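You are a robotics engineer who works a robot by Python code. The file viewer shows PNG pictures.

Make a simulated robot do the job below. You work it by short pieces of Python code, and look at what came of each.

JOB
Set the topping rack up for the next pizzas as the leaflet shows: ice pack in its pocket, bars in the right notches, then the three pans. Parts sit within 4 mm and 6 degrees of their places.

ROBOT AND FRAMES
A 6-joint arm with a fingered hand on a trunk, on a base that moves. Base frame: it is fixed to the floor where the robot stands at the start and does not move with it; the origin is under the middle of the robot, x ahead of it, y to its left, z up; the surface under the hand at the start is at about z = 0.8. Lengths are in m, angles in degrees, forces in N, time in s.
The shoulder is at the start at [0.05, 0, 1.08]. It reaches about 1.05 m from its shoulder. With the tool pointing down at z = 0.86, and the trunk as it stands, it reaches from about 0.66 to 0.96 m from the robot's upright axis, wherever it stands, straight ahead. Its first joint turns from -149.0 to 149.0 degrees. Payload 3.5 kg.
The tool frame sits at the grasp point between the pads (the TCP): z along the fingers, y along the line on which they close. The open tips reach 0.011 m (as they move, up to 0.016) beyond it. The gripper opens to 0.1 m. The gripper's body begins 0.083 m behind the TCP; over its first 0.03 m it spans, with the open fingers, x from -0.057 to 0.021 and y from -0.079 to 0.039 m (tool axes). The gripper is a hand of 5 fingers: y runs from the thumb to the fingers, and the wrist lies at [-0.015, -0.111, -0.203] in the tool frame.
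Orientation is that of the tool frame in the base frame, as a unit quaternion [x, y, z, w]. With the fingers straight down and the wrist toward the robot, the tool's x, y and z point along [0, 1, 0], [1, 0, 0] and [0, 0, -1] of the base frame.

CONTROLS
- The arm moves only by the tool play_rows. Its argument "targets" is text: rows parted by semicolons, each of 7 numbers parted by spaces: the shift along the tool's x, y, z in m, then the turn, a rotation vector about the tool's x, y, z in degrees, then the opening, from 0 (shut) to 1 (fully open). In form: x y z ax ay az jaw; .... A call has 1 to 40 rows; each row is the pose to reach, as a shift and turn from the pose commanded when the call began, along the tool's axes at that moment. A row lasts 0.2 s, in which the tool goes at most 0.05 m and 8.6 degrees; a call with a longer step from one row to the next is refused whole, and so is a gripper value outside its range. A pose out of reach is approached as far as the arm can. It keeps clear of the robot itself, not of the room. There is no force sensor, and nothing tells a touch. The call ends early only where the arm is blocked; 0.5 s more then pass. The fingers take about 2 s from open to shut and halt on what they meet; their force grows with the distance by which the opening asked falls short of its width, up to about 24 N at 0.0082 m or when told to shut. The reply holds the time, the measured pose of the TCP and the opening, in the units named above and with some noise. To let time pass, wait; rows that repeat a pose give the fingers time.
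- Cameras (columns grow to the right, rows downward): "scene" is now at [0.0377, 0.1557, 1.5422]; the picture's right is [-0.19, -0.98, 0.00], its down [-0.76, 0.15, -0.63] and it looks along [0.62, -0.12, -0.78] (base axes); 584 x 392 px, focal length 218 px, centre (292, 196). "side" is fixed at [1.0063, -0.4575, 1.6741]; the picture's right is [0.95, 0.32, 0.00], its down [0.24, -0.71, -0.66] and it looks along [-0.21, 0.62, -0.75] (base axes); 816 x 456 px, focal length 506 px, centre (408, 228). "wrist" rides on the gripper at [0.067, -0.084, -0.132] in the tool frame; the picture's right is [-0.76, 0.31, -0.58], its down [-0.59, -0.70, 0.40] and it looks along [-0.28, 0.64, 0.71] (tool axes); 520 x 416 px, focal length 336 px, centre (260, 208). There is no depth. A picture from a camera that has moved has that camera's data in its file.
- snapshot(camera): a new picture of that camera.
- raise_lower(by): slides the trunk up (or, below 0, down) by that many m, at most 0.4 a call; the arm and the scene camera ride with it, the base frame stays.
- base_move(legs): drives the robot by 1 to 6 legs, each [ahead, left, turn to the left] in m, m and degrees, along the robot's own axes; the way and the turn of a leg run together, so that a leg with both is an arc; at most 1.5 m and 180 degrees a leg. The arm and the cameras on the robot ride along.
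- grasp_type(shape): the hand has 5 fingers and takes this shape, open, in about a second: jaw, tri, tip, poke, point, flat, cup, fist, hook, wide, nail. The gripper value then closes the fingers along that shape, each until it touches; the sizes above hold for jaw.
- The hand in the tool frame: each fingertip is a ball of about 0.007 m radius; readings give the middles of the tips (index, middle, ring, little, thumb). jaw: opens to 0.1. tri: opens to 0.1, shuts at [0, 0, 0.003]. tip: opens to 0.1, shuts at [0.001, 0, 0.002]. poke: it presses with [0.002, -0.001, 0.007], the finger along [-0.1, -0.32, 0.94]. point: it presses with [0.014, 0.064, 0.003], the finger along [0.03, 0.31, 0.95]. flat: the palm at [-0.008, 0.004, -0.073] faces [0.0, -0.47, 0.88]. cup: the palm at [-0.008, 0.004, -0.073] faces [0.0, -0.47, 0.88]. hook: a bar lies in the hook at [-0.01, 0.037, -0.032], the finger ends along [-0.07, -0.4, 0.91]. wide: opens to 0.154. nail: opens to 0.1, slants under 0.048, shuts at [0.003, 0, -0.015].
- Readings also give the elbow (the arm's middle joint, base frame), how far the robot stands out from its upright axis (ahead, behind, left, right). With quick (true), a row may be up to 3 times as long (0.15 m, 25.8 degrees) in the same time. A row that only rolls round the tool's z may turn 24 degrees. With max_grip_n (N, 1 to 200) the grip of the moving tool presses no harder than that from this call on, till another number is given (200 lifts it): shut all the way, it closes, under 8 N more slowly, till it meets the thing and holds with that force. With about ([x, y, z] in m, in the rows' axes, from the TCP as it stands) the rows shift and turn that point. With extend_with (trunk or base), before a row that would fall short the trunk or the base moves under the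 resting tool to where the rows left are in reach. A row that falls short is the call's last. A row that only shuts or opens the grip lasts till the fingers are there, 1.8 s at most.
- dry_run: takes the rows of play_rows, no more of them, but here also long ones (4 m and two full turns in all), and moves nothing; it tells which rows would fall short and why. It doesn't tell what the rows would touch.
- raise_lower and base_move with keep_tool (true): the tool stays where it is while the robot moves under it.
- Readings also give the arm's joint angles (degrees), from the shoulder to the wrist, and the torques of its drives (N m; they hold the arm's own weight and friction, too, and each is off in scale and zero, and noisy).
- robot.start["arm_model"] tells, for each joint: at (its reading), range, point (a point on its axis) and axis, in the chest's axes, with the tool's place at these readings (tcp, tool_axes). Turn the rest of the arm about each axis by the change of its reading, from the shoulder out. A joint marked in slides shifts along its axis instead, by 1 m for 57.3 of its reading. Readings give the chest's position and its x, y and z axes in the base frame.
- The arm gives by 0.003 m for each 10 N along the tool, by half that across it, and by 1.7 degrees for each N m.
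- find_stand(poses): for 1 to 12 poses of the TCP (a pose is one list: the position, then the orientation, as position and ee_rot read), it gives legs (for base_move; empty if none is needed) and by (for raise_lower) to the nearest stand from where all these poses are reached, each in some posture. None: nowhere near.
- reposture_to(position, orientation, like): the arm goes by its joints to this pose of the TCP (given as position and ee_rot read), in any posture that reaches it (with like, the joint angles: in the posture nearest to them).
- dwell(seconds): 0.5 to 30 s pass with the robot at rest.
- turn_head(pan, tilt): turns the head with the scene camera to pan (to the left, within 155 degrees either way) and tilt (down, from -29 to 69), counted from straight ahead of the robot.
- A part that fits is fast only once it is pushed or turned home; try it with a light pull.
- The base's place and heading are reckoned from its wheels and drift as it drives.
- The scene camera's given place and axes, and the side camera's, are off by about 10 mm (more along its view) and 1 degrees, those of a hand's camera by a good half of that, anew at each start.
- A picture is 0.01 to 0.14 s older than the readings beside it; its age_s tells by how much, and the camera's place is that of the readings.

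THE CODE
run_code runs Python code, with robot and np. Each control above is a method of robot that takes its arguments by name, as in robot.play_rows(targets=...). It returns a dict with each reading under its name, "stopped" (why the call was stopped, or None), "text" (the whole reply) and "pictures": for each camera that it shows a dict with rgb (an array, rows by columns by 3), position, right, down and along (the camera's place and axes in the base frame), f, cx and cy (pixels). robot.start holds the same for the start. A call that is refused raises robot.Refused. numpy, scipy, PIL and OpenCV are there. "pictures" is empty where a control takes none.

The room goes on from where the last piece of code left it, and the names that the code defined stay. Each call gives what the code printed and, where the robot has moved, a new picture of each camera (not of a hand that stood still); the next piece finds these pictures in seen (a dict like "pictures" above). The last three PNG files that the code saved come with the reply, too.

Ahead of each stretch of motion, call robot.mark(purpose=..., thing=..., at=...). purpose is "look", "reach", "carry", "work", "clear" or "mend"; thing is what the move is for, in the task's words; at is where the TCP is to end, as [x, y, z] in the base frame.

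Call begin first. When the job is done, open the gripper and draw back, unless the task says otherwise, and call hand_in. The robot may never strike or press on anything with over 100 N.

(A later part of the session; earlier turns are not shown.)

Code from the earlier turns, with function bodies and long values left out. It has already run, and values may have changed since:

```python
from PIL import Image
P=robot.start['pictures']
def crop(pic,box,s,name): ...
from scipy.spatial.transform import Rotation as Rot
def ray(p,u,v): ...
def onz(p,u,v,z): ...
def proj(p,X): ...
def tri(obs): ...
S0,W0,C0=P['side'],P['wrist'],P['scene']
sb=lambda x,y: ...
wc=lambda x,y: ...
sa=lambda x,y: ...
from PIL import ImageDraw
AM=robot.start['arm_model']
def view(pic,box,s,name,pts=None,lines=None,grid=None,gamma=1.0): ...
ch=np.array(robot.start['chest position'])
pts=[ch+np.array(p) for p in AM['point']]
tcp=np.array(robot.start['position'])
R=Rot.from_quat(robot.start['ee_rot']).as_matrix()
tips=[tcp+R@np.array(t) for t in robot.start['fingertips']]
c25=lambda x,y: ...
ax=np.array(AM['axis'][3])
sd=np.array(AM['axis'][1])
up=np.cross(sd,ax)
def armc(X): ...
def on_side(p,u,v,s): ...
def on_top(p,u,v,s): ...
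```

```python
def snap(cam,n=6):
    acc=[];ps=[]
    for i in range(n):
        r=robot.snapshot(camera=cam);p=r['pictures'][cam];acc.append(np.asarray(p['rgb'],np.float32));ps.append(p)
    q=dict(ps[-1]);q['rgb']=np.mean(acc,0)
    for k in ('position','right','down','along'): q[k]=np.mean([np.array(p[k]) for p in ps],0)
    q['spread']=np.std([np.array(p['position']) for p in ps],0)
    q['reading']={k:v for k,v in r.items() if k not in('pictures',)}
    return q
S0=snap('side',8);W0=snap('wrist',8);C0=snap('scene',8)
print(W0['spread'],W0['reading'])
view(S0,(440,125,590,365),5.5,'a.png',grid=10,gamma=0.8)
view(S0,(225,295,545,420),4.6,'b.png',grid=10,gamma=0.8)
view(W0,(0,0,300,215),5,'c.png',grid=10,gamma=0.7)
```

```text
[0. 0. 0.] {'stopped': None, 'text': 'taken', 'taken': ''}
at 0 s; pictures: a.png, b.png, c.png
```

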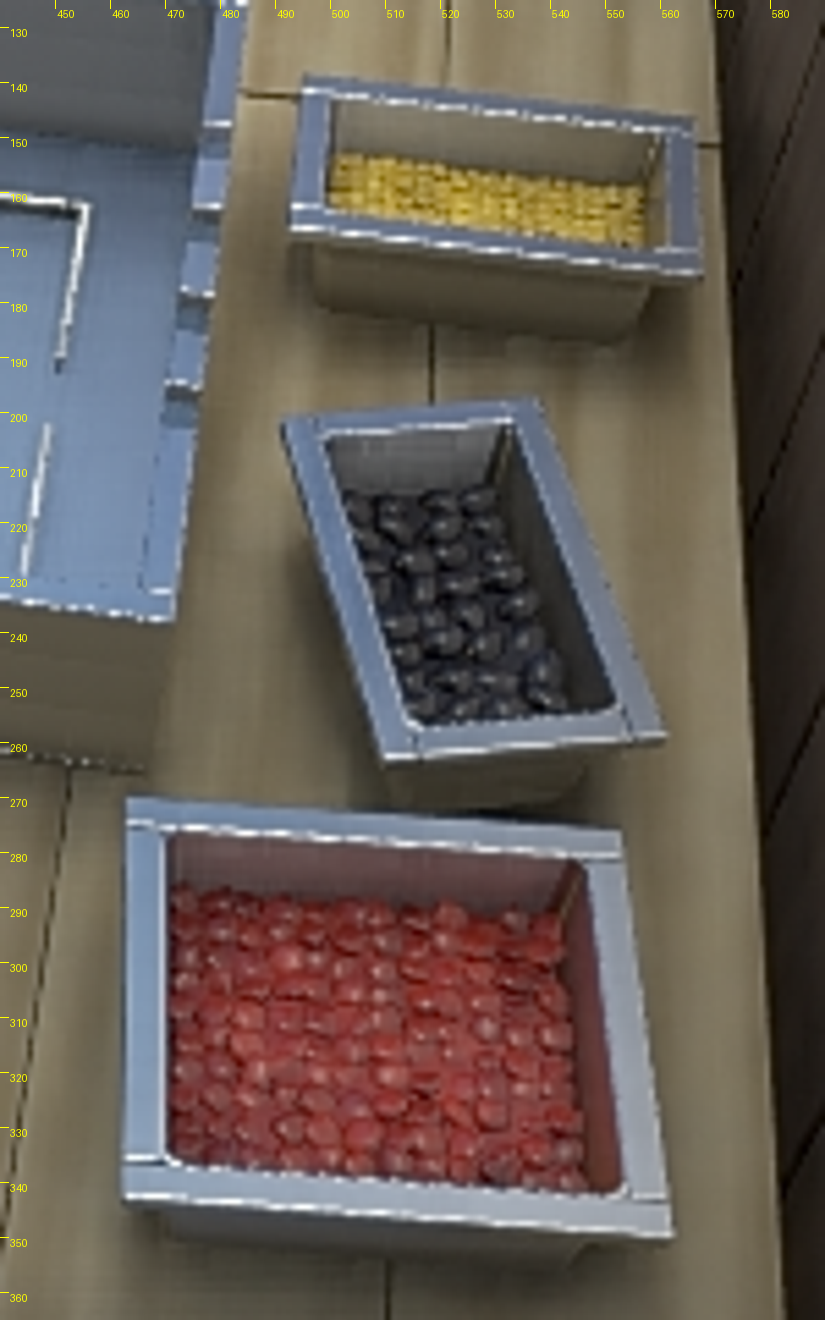

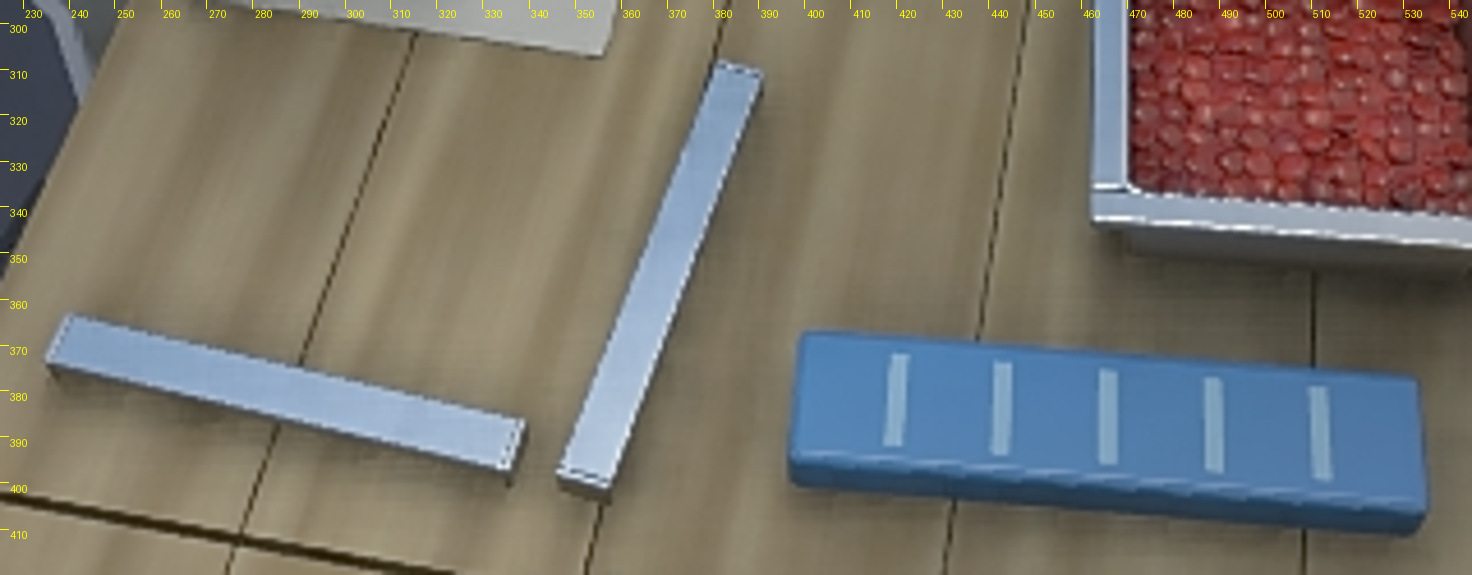

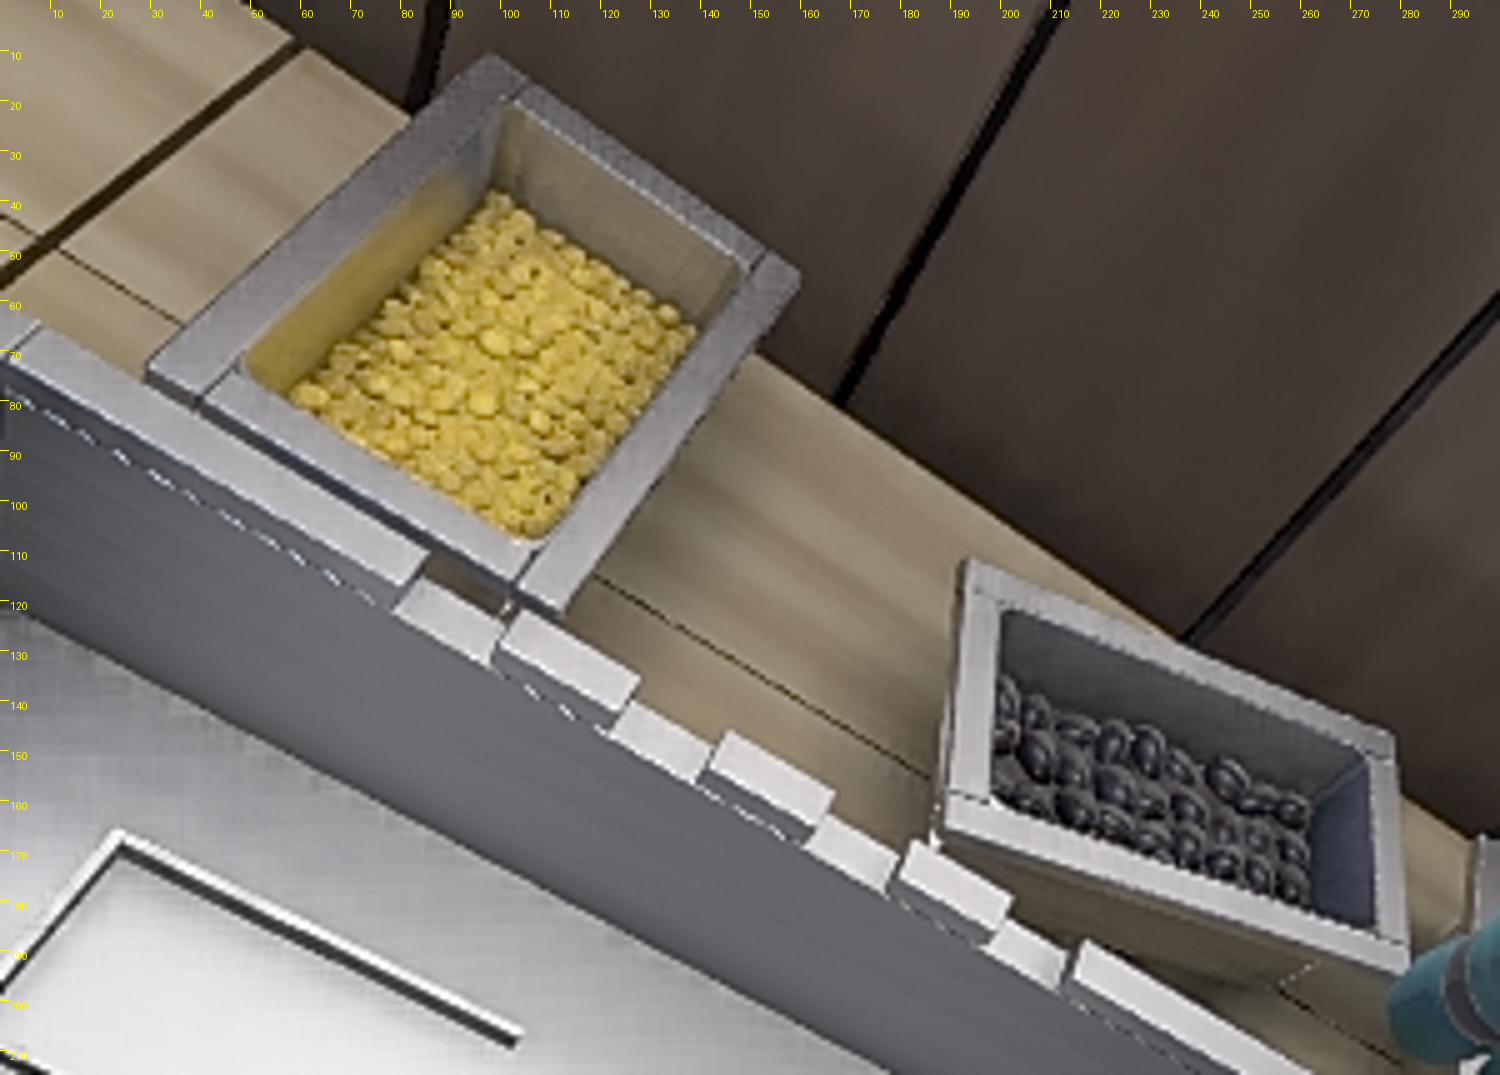

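```python
from scipy.spatial.transform import Slerp
import cv2
def Rz(d): return Rot.from_euler('z',d,degrees=True).as_matrix()
def Rx(d): return Rot.from_euler('x',d,degrees=True).as_matrix()
def Ry(d): return Rot.from_euler('y',d,degrees=True).as_matrix()
R0=np.array([[0,1,0],[1,0,0],[0,0,-1.]])
def ori(yaw,tx=0,ty=0): return Rz(yaw)@R0@Rx(tx)@Ry(ty)   # yaw = heading of tool y
WT=np.array([-0.015,-0.111,-0.203])
Rs=Rot.from_quat(robot.start['ee_rot']).as_matrix(); ps=np.array(robot.start['position'])
CAMp=Rs.T@(W0['position']-ps); CAMR=Rs.T@np.stack([W0['right'],W0['down'],W0['along']],1)
print(CAMp,CAMR)
def wcam(p,R):
    M=R@CAMR; return dict(position=p+R@CAMp,right=M[:,0],down=M[:,1],along=M[:,2],f=335.8,cx=260.,cy=208.)
hand_poly=np.array([(278,200),(318,170),(372,141),(420,142),(520,185),(520,416),(205,416),(205,390),(240,377),(290,335),(310,280),(330,258),(295,225)],np.int32)
free=np.ones((416,520),np.uint8);cv2.fillPoly(free,[hand_poly],0)
LF=np.array([(0.4675,0.4256,0.8),(0.5426,0,0.8),(0.689,0.036,1.065),(0.619,0.446,1.057)])
g=np.array([(1-s)*(1-t)*LF[0]+s*(1-t)*LF[1]+s*t*LF[2]+(1-s)*t*LF[3] for s in np.linspace(0,1,13) for t in np.linspace(0,1,9)])
def vis(c,g):
    uv=proj(c,g);ok=(uv[:,0]>2)&(uv[:,0]<517)&(uv[:,1]>2)&(uv[:,1]<413)&((g-c['position'])@c['along']>0)
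    ok[ok]=free[uv[ok,1].astype(int),uv[ok,0].astype(int)]>0
    return ok.mean()
res=[]
for shz in (1.215,):
  sh=np.array([0.05,0,shz])
  for x in np.arange(0.45,0.68,0.025):
    for y in np.arange(0.0,0.36,0.025):
      for z in np.arange(1.12,1.3,0.03):
        for yaw in (-15,0,15,30,45,60):
          for tx in (-15,0,15,30):
            R=ori(yaw,tx);p=np.array([x,y,z]);w=p+R@WT;d=w-sh;L=np.linalg.norm(d)
            if L<0.49 or d[2]/L>0.7: continue
            j6=np.degrees(np.arccos((R@np.array([0,.6,.8]))@d/L))
            if j6>110: continue
            c=wcam(p,R);v=vis(c,g)
            if v>0.9:
                q=proj(c,LF).astype(np.float32);res.append((v,cv2.contourArea(q),x,y,z,yaw,tx,j6))
res.sort(key=lambda r:-(r[0]**4*r[1]))
for r in res[:15]: print(np.round(r,3))
```

```text
[ 0.0665 -0.0841 -0.1305] [[-0.7576 -0.588  -0.2834]
 [ 0.3073 -0.7044  0.6399]
 [-0.5759  0.3977  0.7142]]
[    0.974 76499.72      0.6       0.05      1.15     60.        0.       88.485]
[    0.949 82368.861     0.6       0.075     1.15     60.        0.       87.065]
[    0.974 73499.906     0.575     0.05      1.15     60.        0.       89.264]
[    0.991 67899.211     0.6       0.05      1.18     60.        0.       91.069]
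[    0.974 72776.236     0.6       0.075     1.18     60.        0.       89.682]
[    0.932 86905.02      0.6       0.05      1.12     60.        0.       85.824]
[    1.    65425.722     0.575     0.05      1.18     60.        0.       91.954]
[    0.949 78935.561     0.575     0.075     1.15     60.        0.       87.78 ]
[    0.915 90649.12      0.625     0.05      1.12     60.        0.       85.222]
[    0.906 94064.236     0.6       0.075     1.12     60.        0.       84.371]
[    0.915 89800.19      0.575     0.075     1.12     60.        0.       84.964]
[    0.94  79524.897     0.625     0.05      1.15     60.        0.       87.773]
[    0.966 70382.528     0.625     0.05      1.18     60.        0.       90.257]
[    0.966 69967.991     0.575     0.075     1.18     60.        0.       90.507]
[    0.991 62992.86      0.55      0.05      1.18     60.        0.       92.925]
at 0 s; pictures: none, as the robot has not moved
```

```python
ST={'p':ps.copy(),'R':Rs.copy(),'jaw':1.0,'r':robot.start}
def upd(r,cmd=None):
    ST['r']=r
    ST['mp']=np.array(r['position']);ST['mR']=Rot.from_quat(r['ee_rot']).as_matrix()
    if cmd is None or r.get('stopped'): ST['p'],ST['R']=ST['mp'].copy(),ST['mR'].copy()
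    else: ST['p'],ST['R']=cmd
    return r
def show(r=None):
    r=r or ST['r']
    for k in ('stopped','time','position','ee_rot','finger_gap','fingertips','joint angles','joint torques','trunk travel left (down, up)','robot x, y, heading','chest position'):
        if k in r: print(' ',k,r[k])
def mkpath(wps,start=None,v=0.04,w=7.5,rnd=0.05,ease=True):
    # wps: (p,R,jaw); rounded corners, eased ends
    p0,Rr,j0=start or (ST['p'],ST['R'],ST['jaw'])
    Pn=[np.array(p0)]+[np.array(x[0],float) for x in wps];Rn=[Rr]+[x[1] for x in wps];J=[j0]+[x[2] for x in wps]
    rots=Rot.from_matrix(np.array(Rn))
    seg=[max(np.linalg.norm(Pn[i+1]-Pn[i])/v,np.degrees((rots[i].inv()*rots[i+1]).magnitude())/w,1e-3) for i in range(len(wps))]
    T=np.r_[0,np.cumsum(seg)];sl=Slerp(T,rots);Pn=np.array(Pn)
    def raw(t):
        t=np.clip(t,0,T[-1]);return np.array([np.interp(t,T,Pn[:,k]) for k in range(3)]),sl(t),np.interp(t,T,J)
    def sm(t):
        h=min(rnd/v,t,T[-1]-t)
        if h<1e-6 or len(wps)==1: return raw(t)
        xs=[raw(t+h*k) for k in np.linspace(-1,1,9)]
        return np.mean([x[0] for x in xs],0),Rot.concatenate([x[1] for x in xs]).mean(),np.mean([x[2] for x in xs])
    tot=T[-1]
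    n=int(np.ceil(tot+(1.5 if ease and tot>1 else 0)))
    wt=np.ones(n)
    if ease and n>=3: wt[0]=0.55;wt[-1]=0.35;wt[-2]=min(wt[-2],0.75)
    ts=np.cumsum(wt)/wt.sum()*tot
    return [(a,b.as_matrix(),c) for a,b,c in (sm(t) for t in ts)]
def torows(path,p0=None,Rr=None):
    p0=ST['p'] if p0 is None else p0; Rr=ST['R'] if Rr is None else Rr
    out=[]
    for p,R,j in path:
        d=Rr.T@(p-p0);rv=np.degrees(Rot.from_matrix(Rr.T@R).as_rotvec())
        out.append('%.4f %.4f %.4f %.2f %.2f %.2f %.3f'%(*d,*rv,np.clip(j,0,1)))
    return '; '.join(out)
def play(path,**kw):
    for i in range(0,len(path),40):
        c=path[i:i+40]
        r=robot.play_rows(targets=torows(c),**kw);upd(r,(c[-1][0].copy(),c[-1][1].copy()));ST['jaw']=c[-1][2]
        if r.get('stopped'): print('STOPPED',r['text']);break
    e=ST['mp']-path[-1][0];a=np.degrees(Rot.from_matrix(ST['mR']@path[-1][1].T).as_rotvec())
    print('err mm',np.round(e*1000,1),'deg',np.round(a,2))
    return r
def dry(path): 
    print(robot.dry_run(targets=torows(path[:40]))['text'])
robot.mark(purpose='look',thing='leaflet',at=[0.59,0.05,1.18])
upd(robot.raise_lower(by=0.135));show()
path=mkpath([((0.59,0.05,1.18),ori(60),1.0)])
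print(len(path));dry(path)
```

```text
stopped None
  time 2.2
  position [0.6792, 0.2987, 1.2524]
  ee_rot [0.707, 0.707, 0.001, 0.001]
  finger_gap 0.0998
  fingertips [[0.0061, 0.0557, 0.0002], [-0.0109, 0.0568, 0.004], [-0.0277, 0.0573, 0.0003], [-0.0424, 0.0532, -0.0212], [0.0, -0.0578, 0.0027]]
  joint angles [-28.5, 111.9, 0.0, 9.0, -17.1, -78.9, 26.8]
  joint torques [0.11, 16.66, 0.1, 9.21, -0.35, 0.71, 0.1]
  trunk travel left (down, up) [-0.71, 0.0]
  robot x, y, heading [-0.0011, 0.001, -0.1]
  chest position [0.0003, 0.0011, 1.2169]
10
every row is in reach
fingertips at the last pose, as now bent (base frame): [[0.613, 0.1, 1.181], [0.629, 0.093, 1.177], [0.644, 0.084, 1.181], [0.655, 0.073, 1.202], [0.562, -0.001, 1.178]]
at 2 s; pictures: scene, wrist, side
```

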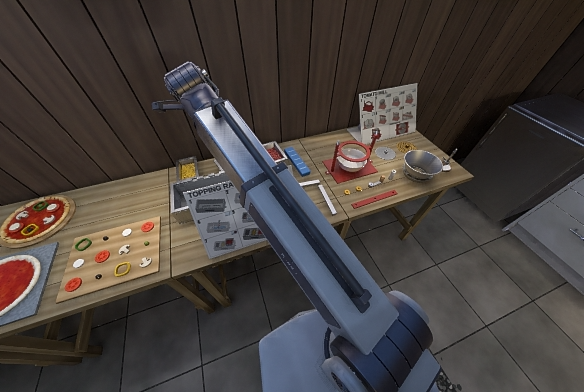

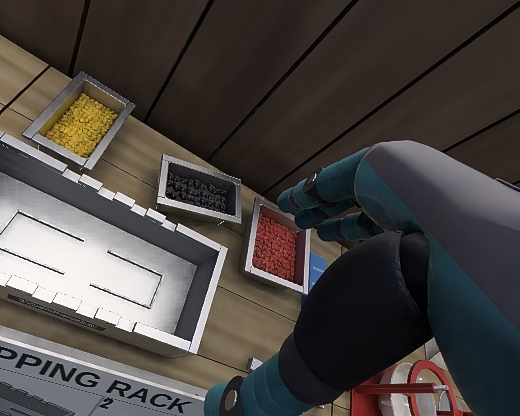

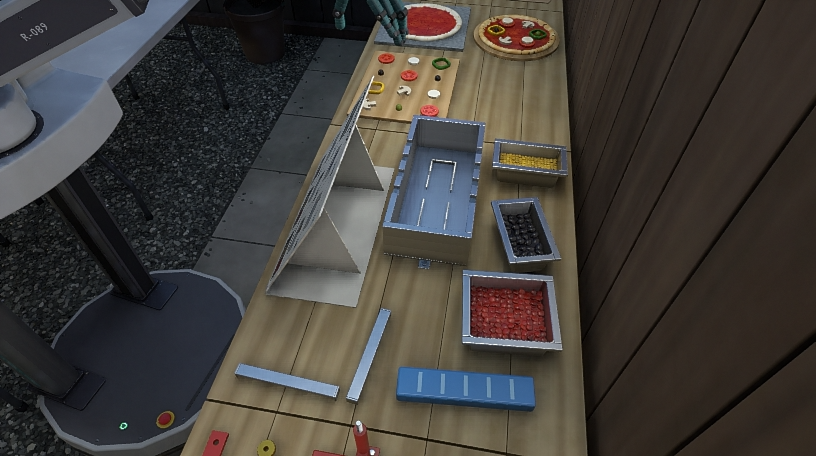

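```python
W1=snap('wrist');C1=snap('scene');S1=snap('side')
POSE={'W0':(ps.copy(),Rs.copy()),'W1':(ST['mp'].copy(),ST['mR'].copy())}
play(path);show()
W2=snap('wrist',8);C2=snap('scene',8);S2=snap('side');POSE['W2']=(ST['mp'].copy(),ST['mR'].copy())
view(W2,(0,0,520,416),3,'a.png',gamma=0.8)
view(C2,(160,140,340,280),8,'b.png',gamma=0.8)
```

```text
err mm [-0.6  0.5  2.2] deg [ 0.06  0.22 -0.13]
  stopped None
  time 5.2
  position [0.5894, 0.0505, 1.1822]
  ee_rot [0.26, 0.966, 0.0, -0.002]
  finger_gap 0.0998
  fingertips [[0.0061, 0.0557, 0.0002], [-0.0109, 0.0568, 0.004], [-0.0277, 0.0573, 0.0003], [-0.0424, 0.0532, -0.0212], [0.0, -0.0578, 0.0027]]
  joint angles [6.2, 108.3, 0.0, 2.8, 33.4, -91.3, -60.1]
  joint torques [0.28, 13.06, 0.04, 8.14, 0.78, 0.47, 0.14]
  trunk travel left (down, up) [-0.71, 0.0]
  robot x, y, heading [-0.0011, 0.001, -0.1]
  chest position [-0.0005, 0.0011, 1.2164]
at 5 s; pictures: scene, wrist, side, a.png, b.png
```

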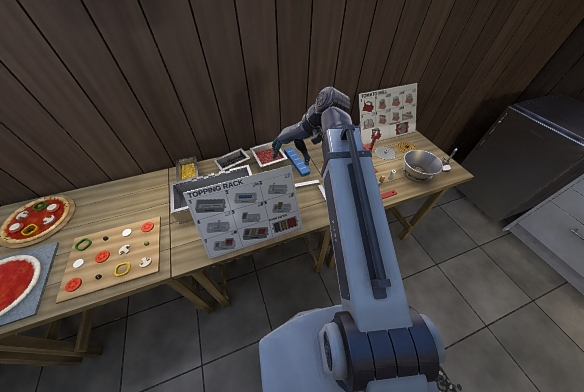

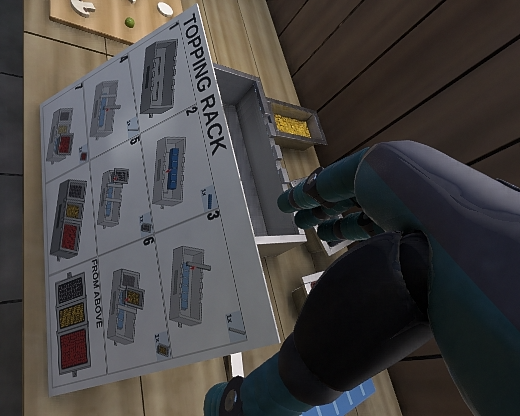

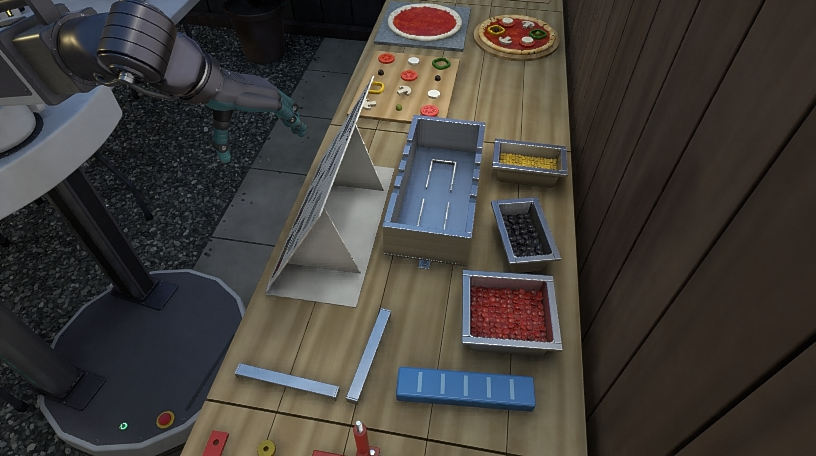

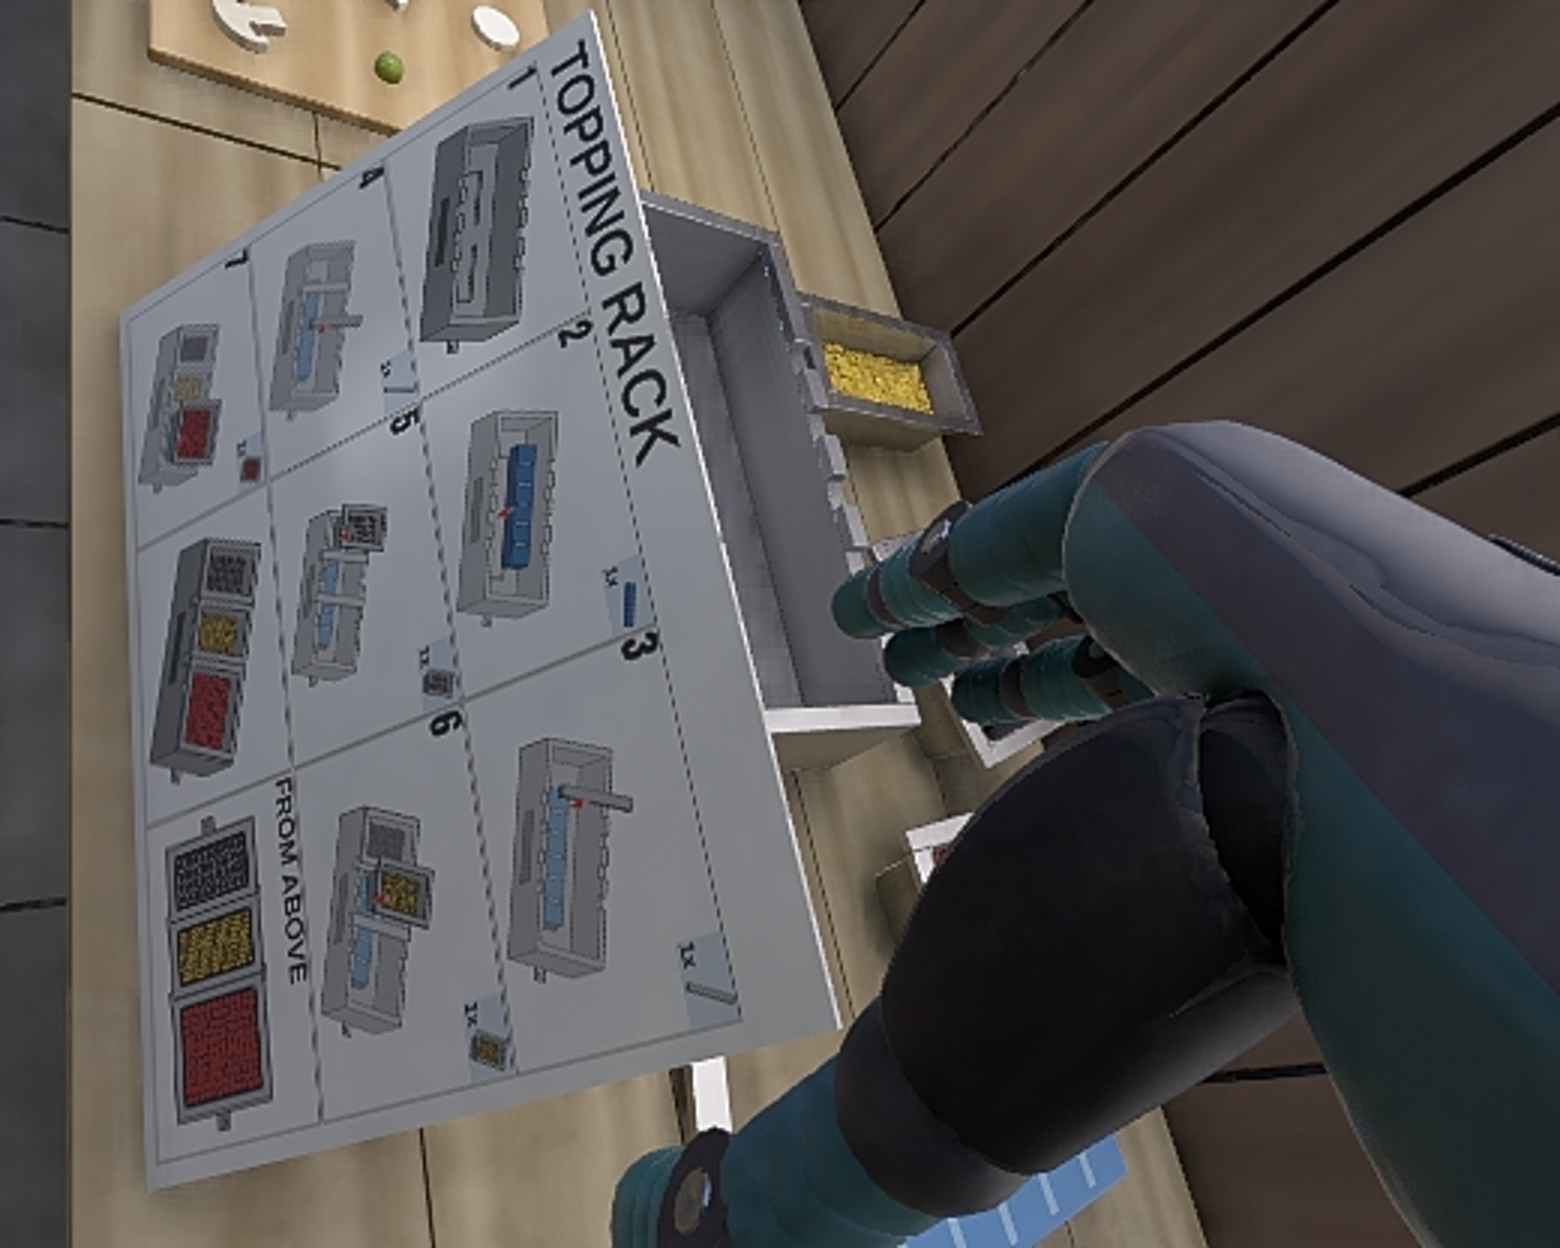

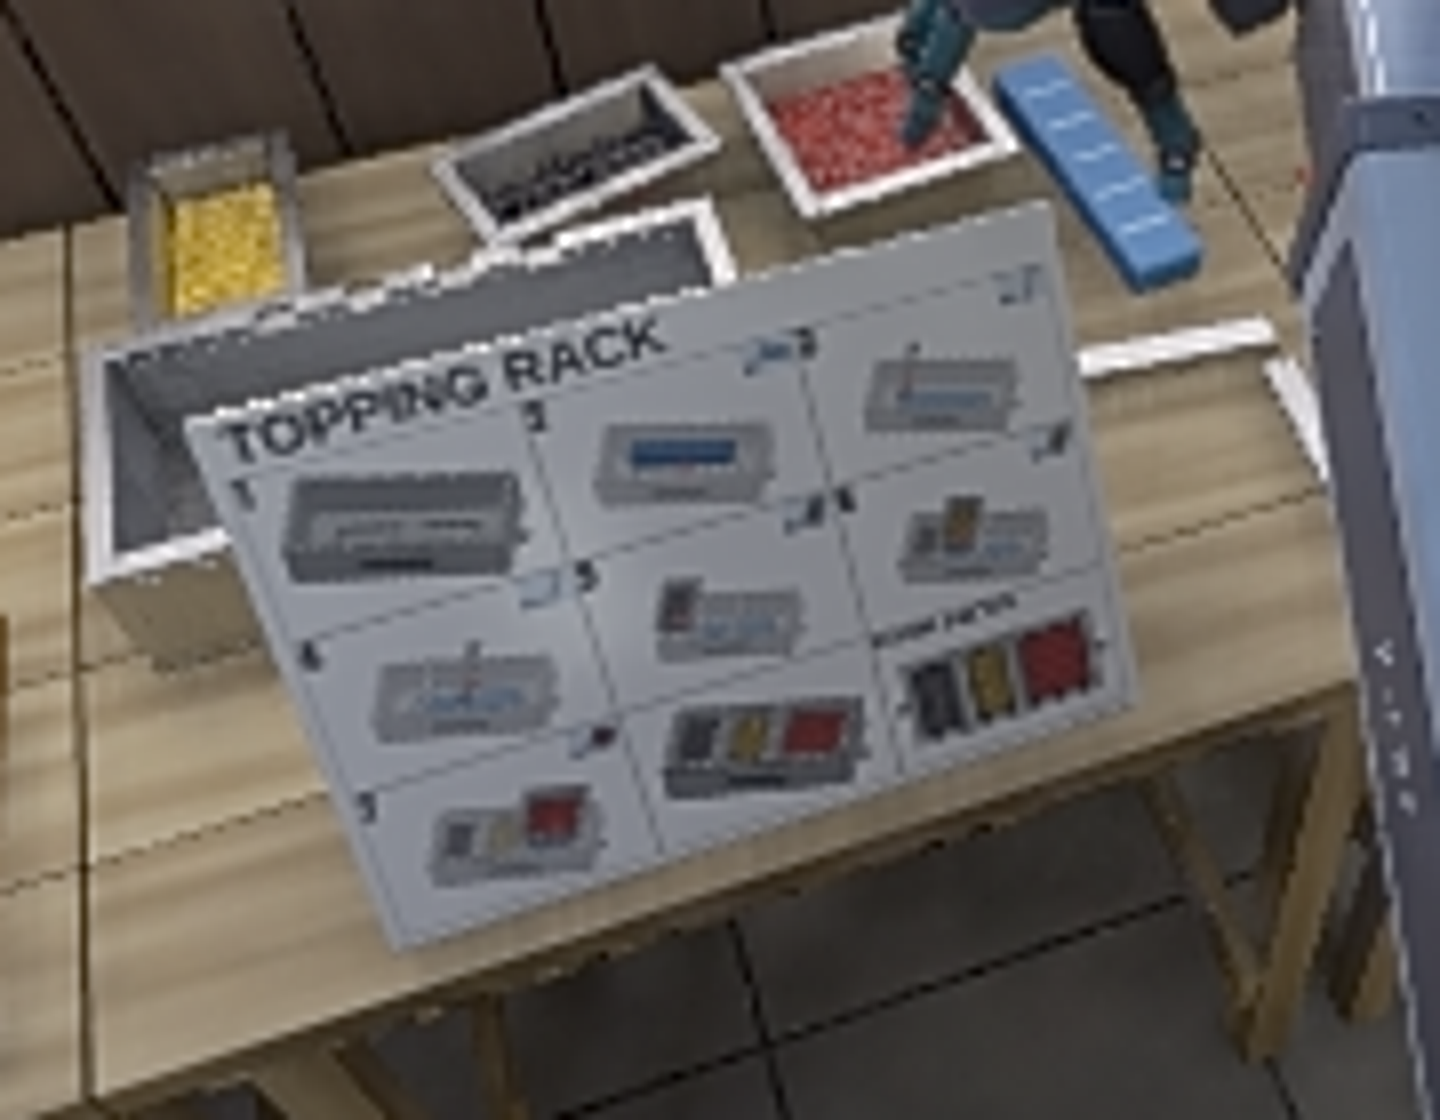

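```python
src=np.float32([(592,10),(842,1028),(149,1190),(121,317)])/3-0.5
dst=np.float32([(0,0),(1680,0),(1680,1190),(0,1190)])
H=cv2.getPerspectiveTransform(src,dst)
a=cv2.warpPerspective(W2['rgb'],H,(1680,1190),flags=cv2.INTER_CUBIC)
a=np.clip(a*1.6,0,255).astype(np.uint8);Image.fromarray(a).save('a.png')
```

```text
at 5 s; pictures: a.png
```

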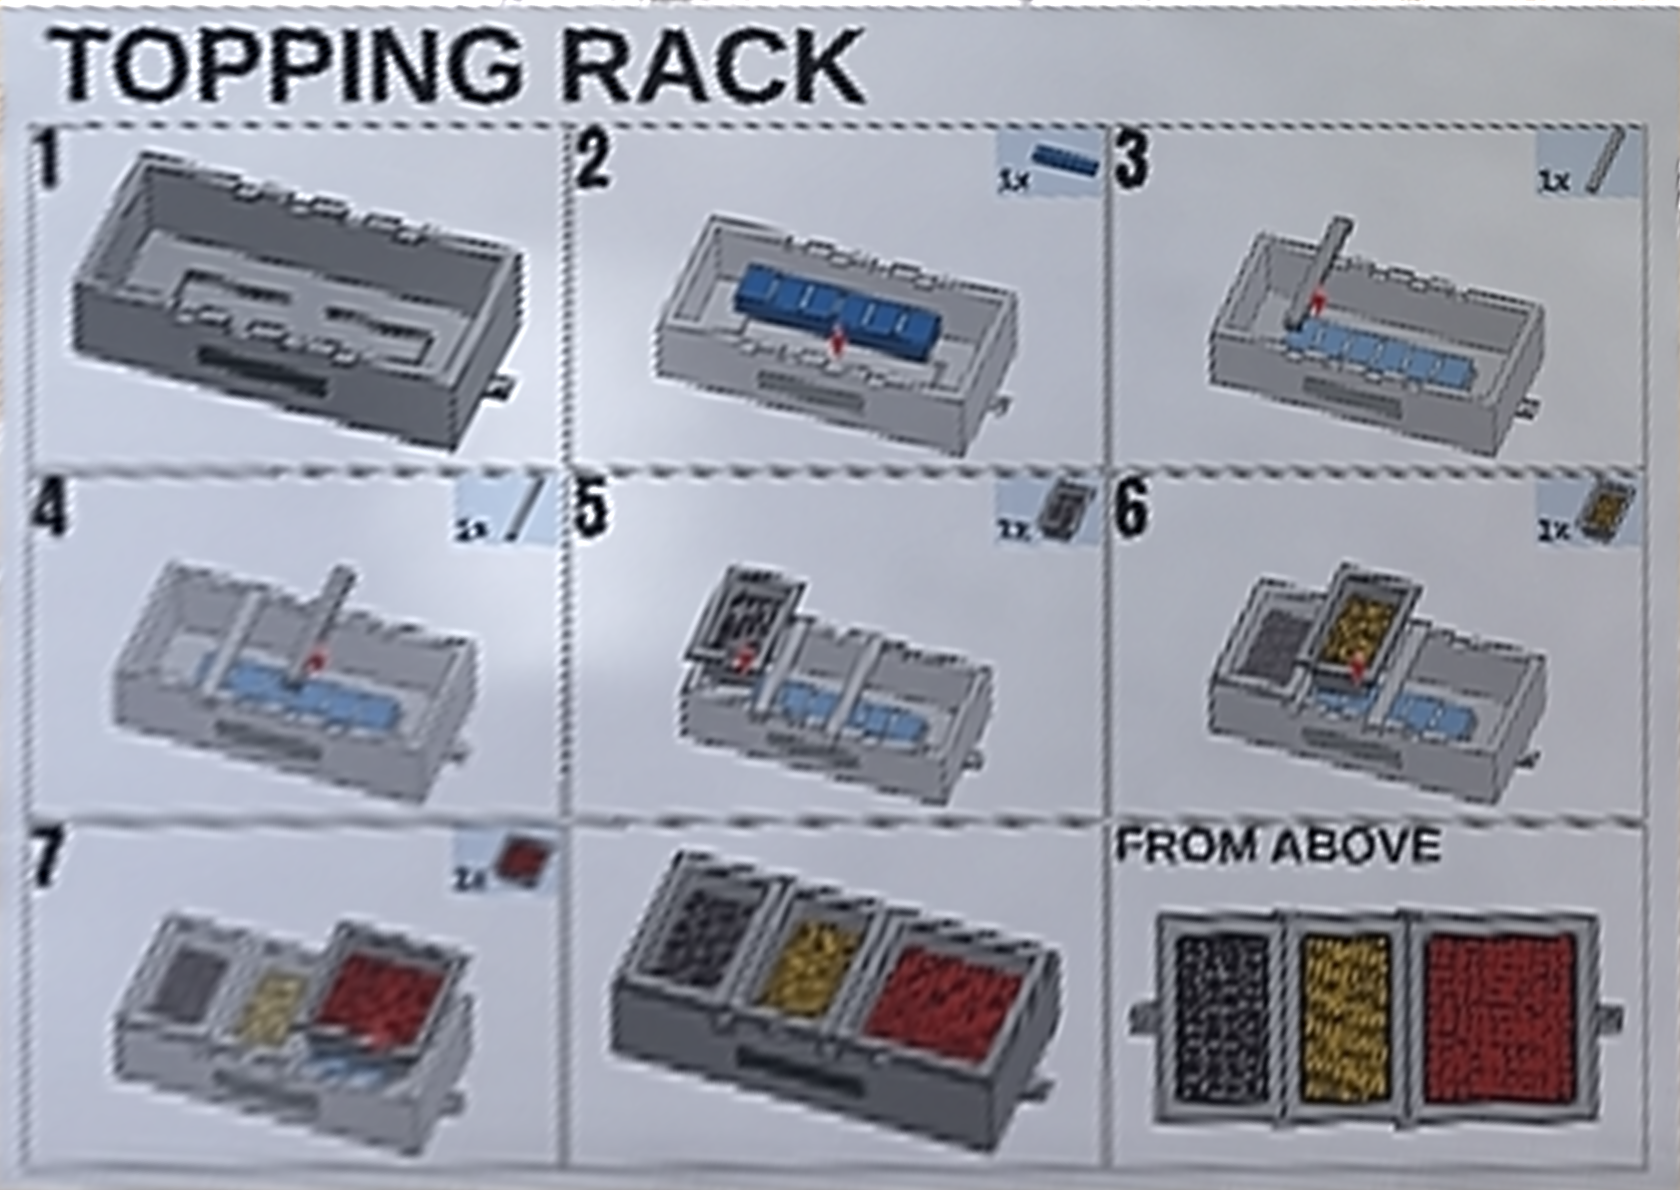

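```python
view(W0,(0,170,300,370),5,'a.png',grid=10,gamma=1.0)
view(W1,(0,50,330,400),4.2,'b.png',grid=10,gamma=0.9)
view(S1,(340,65,500,285),6,'c.png',grid=10,gamma=0.8)
```

```text
at 5 s; pictures: a.png, b.png, c.png
```

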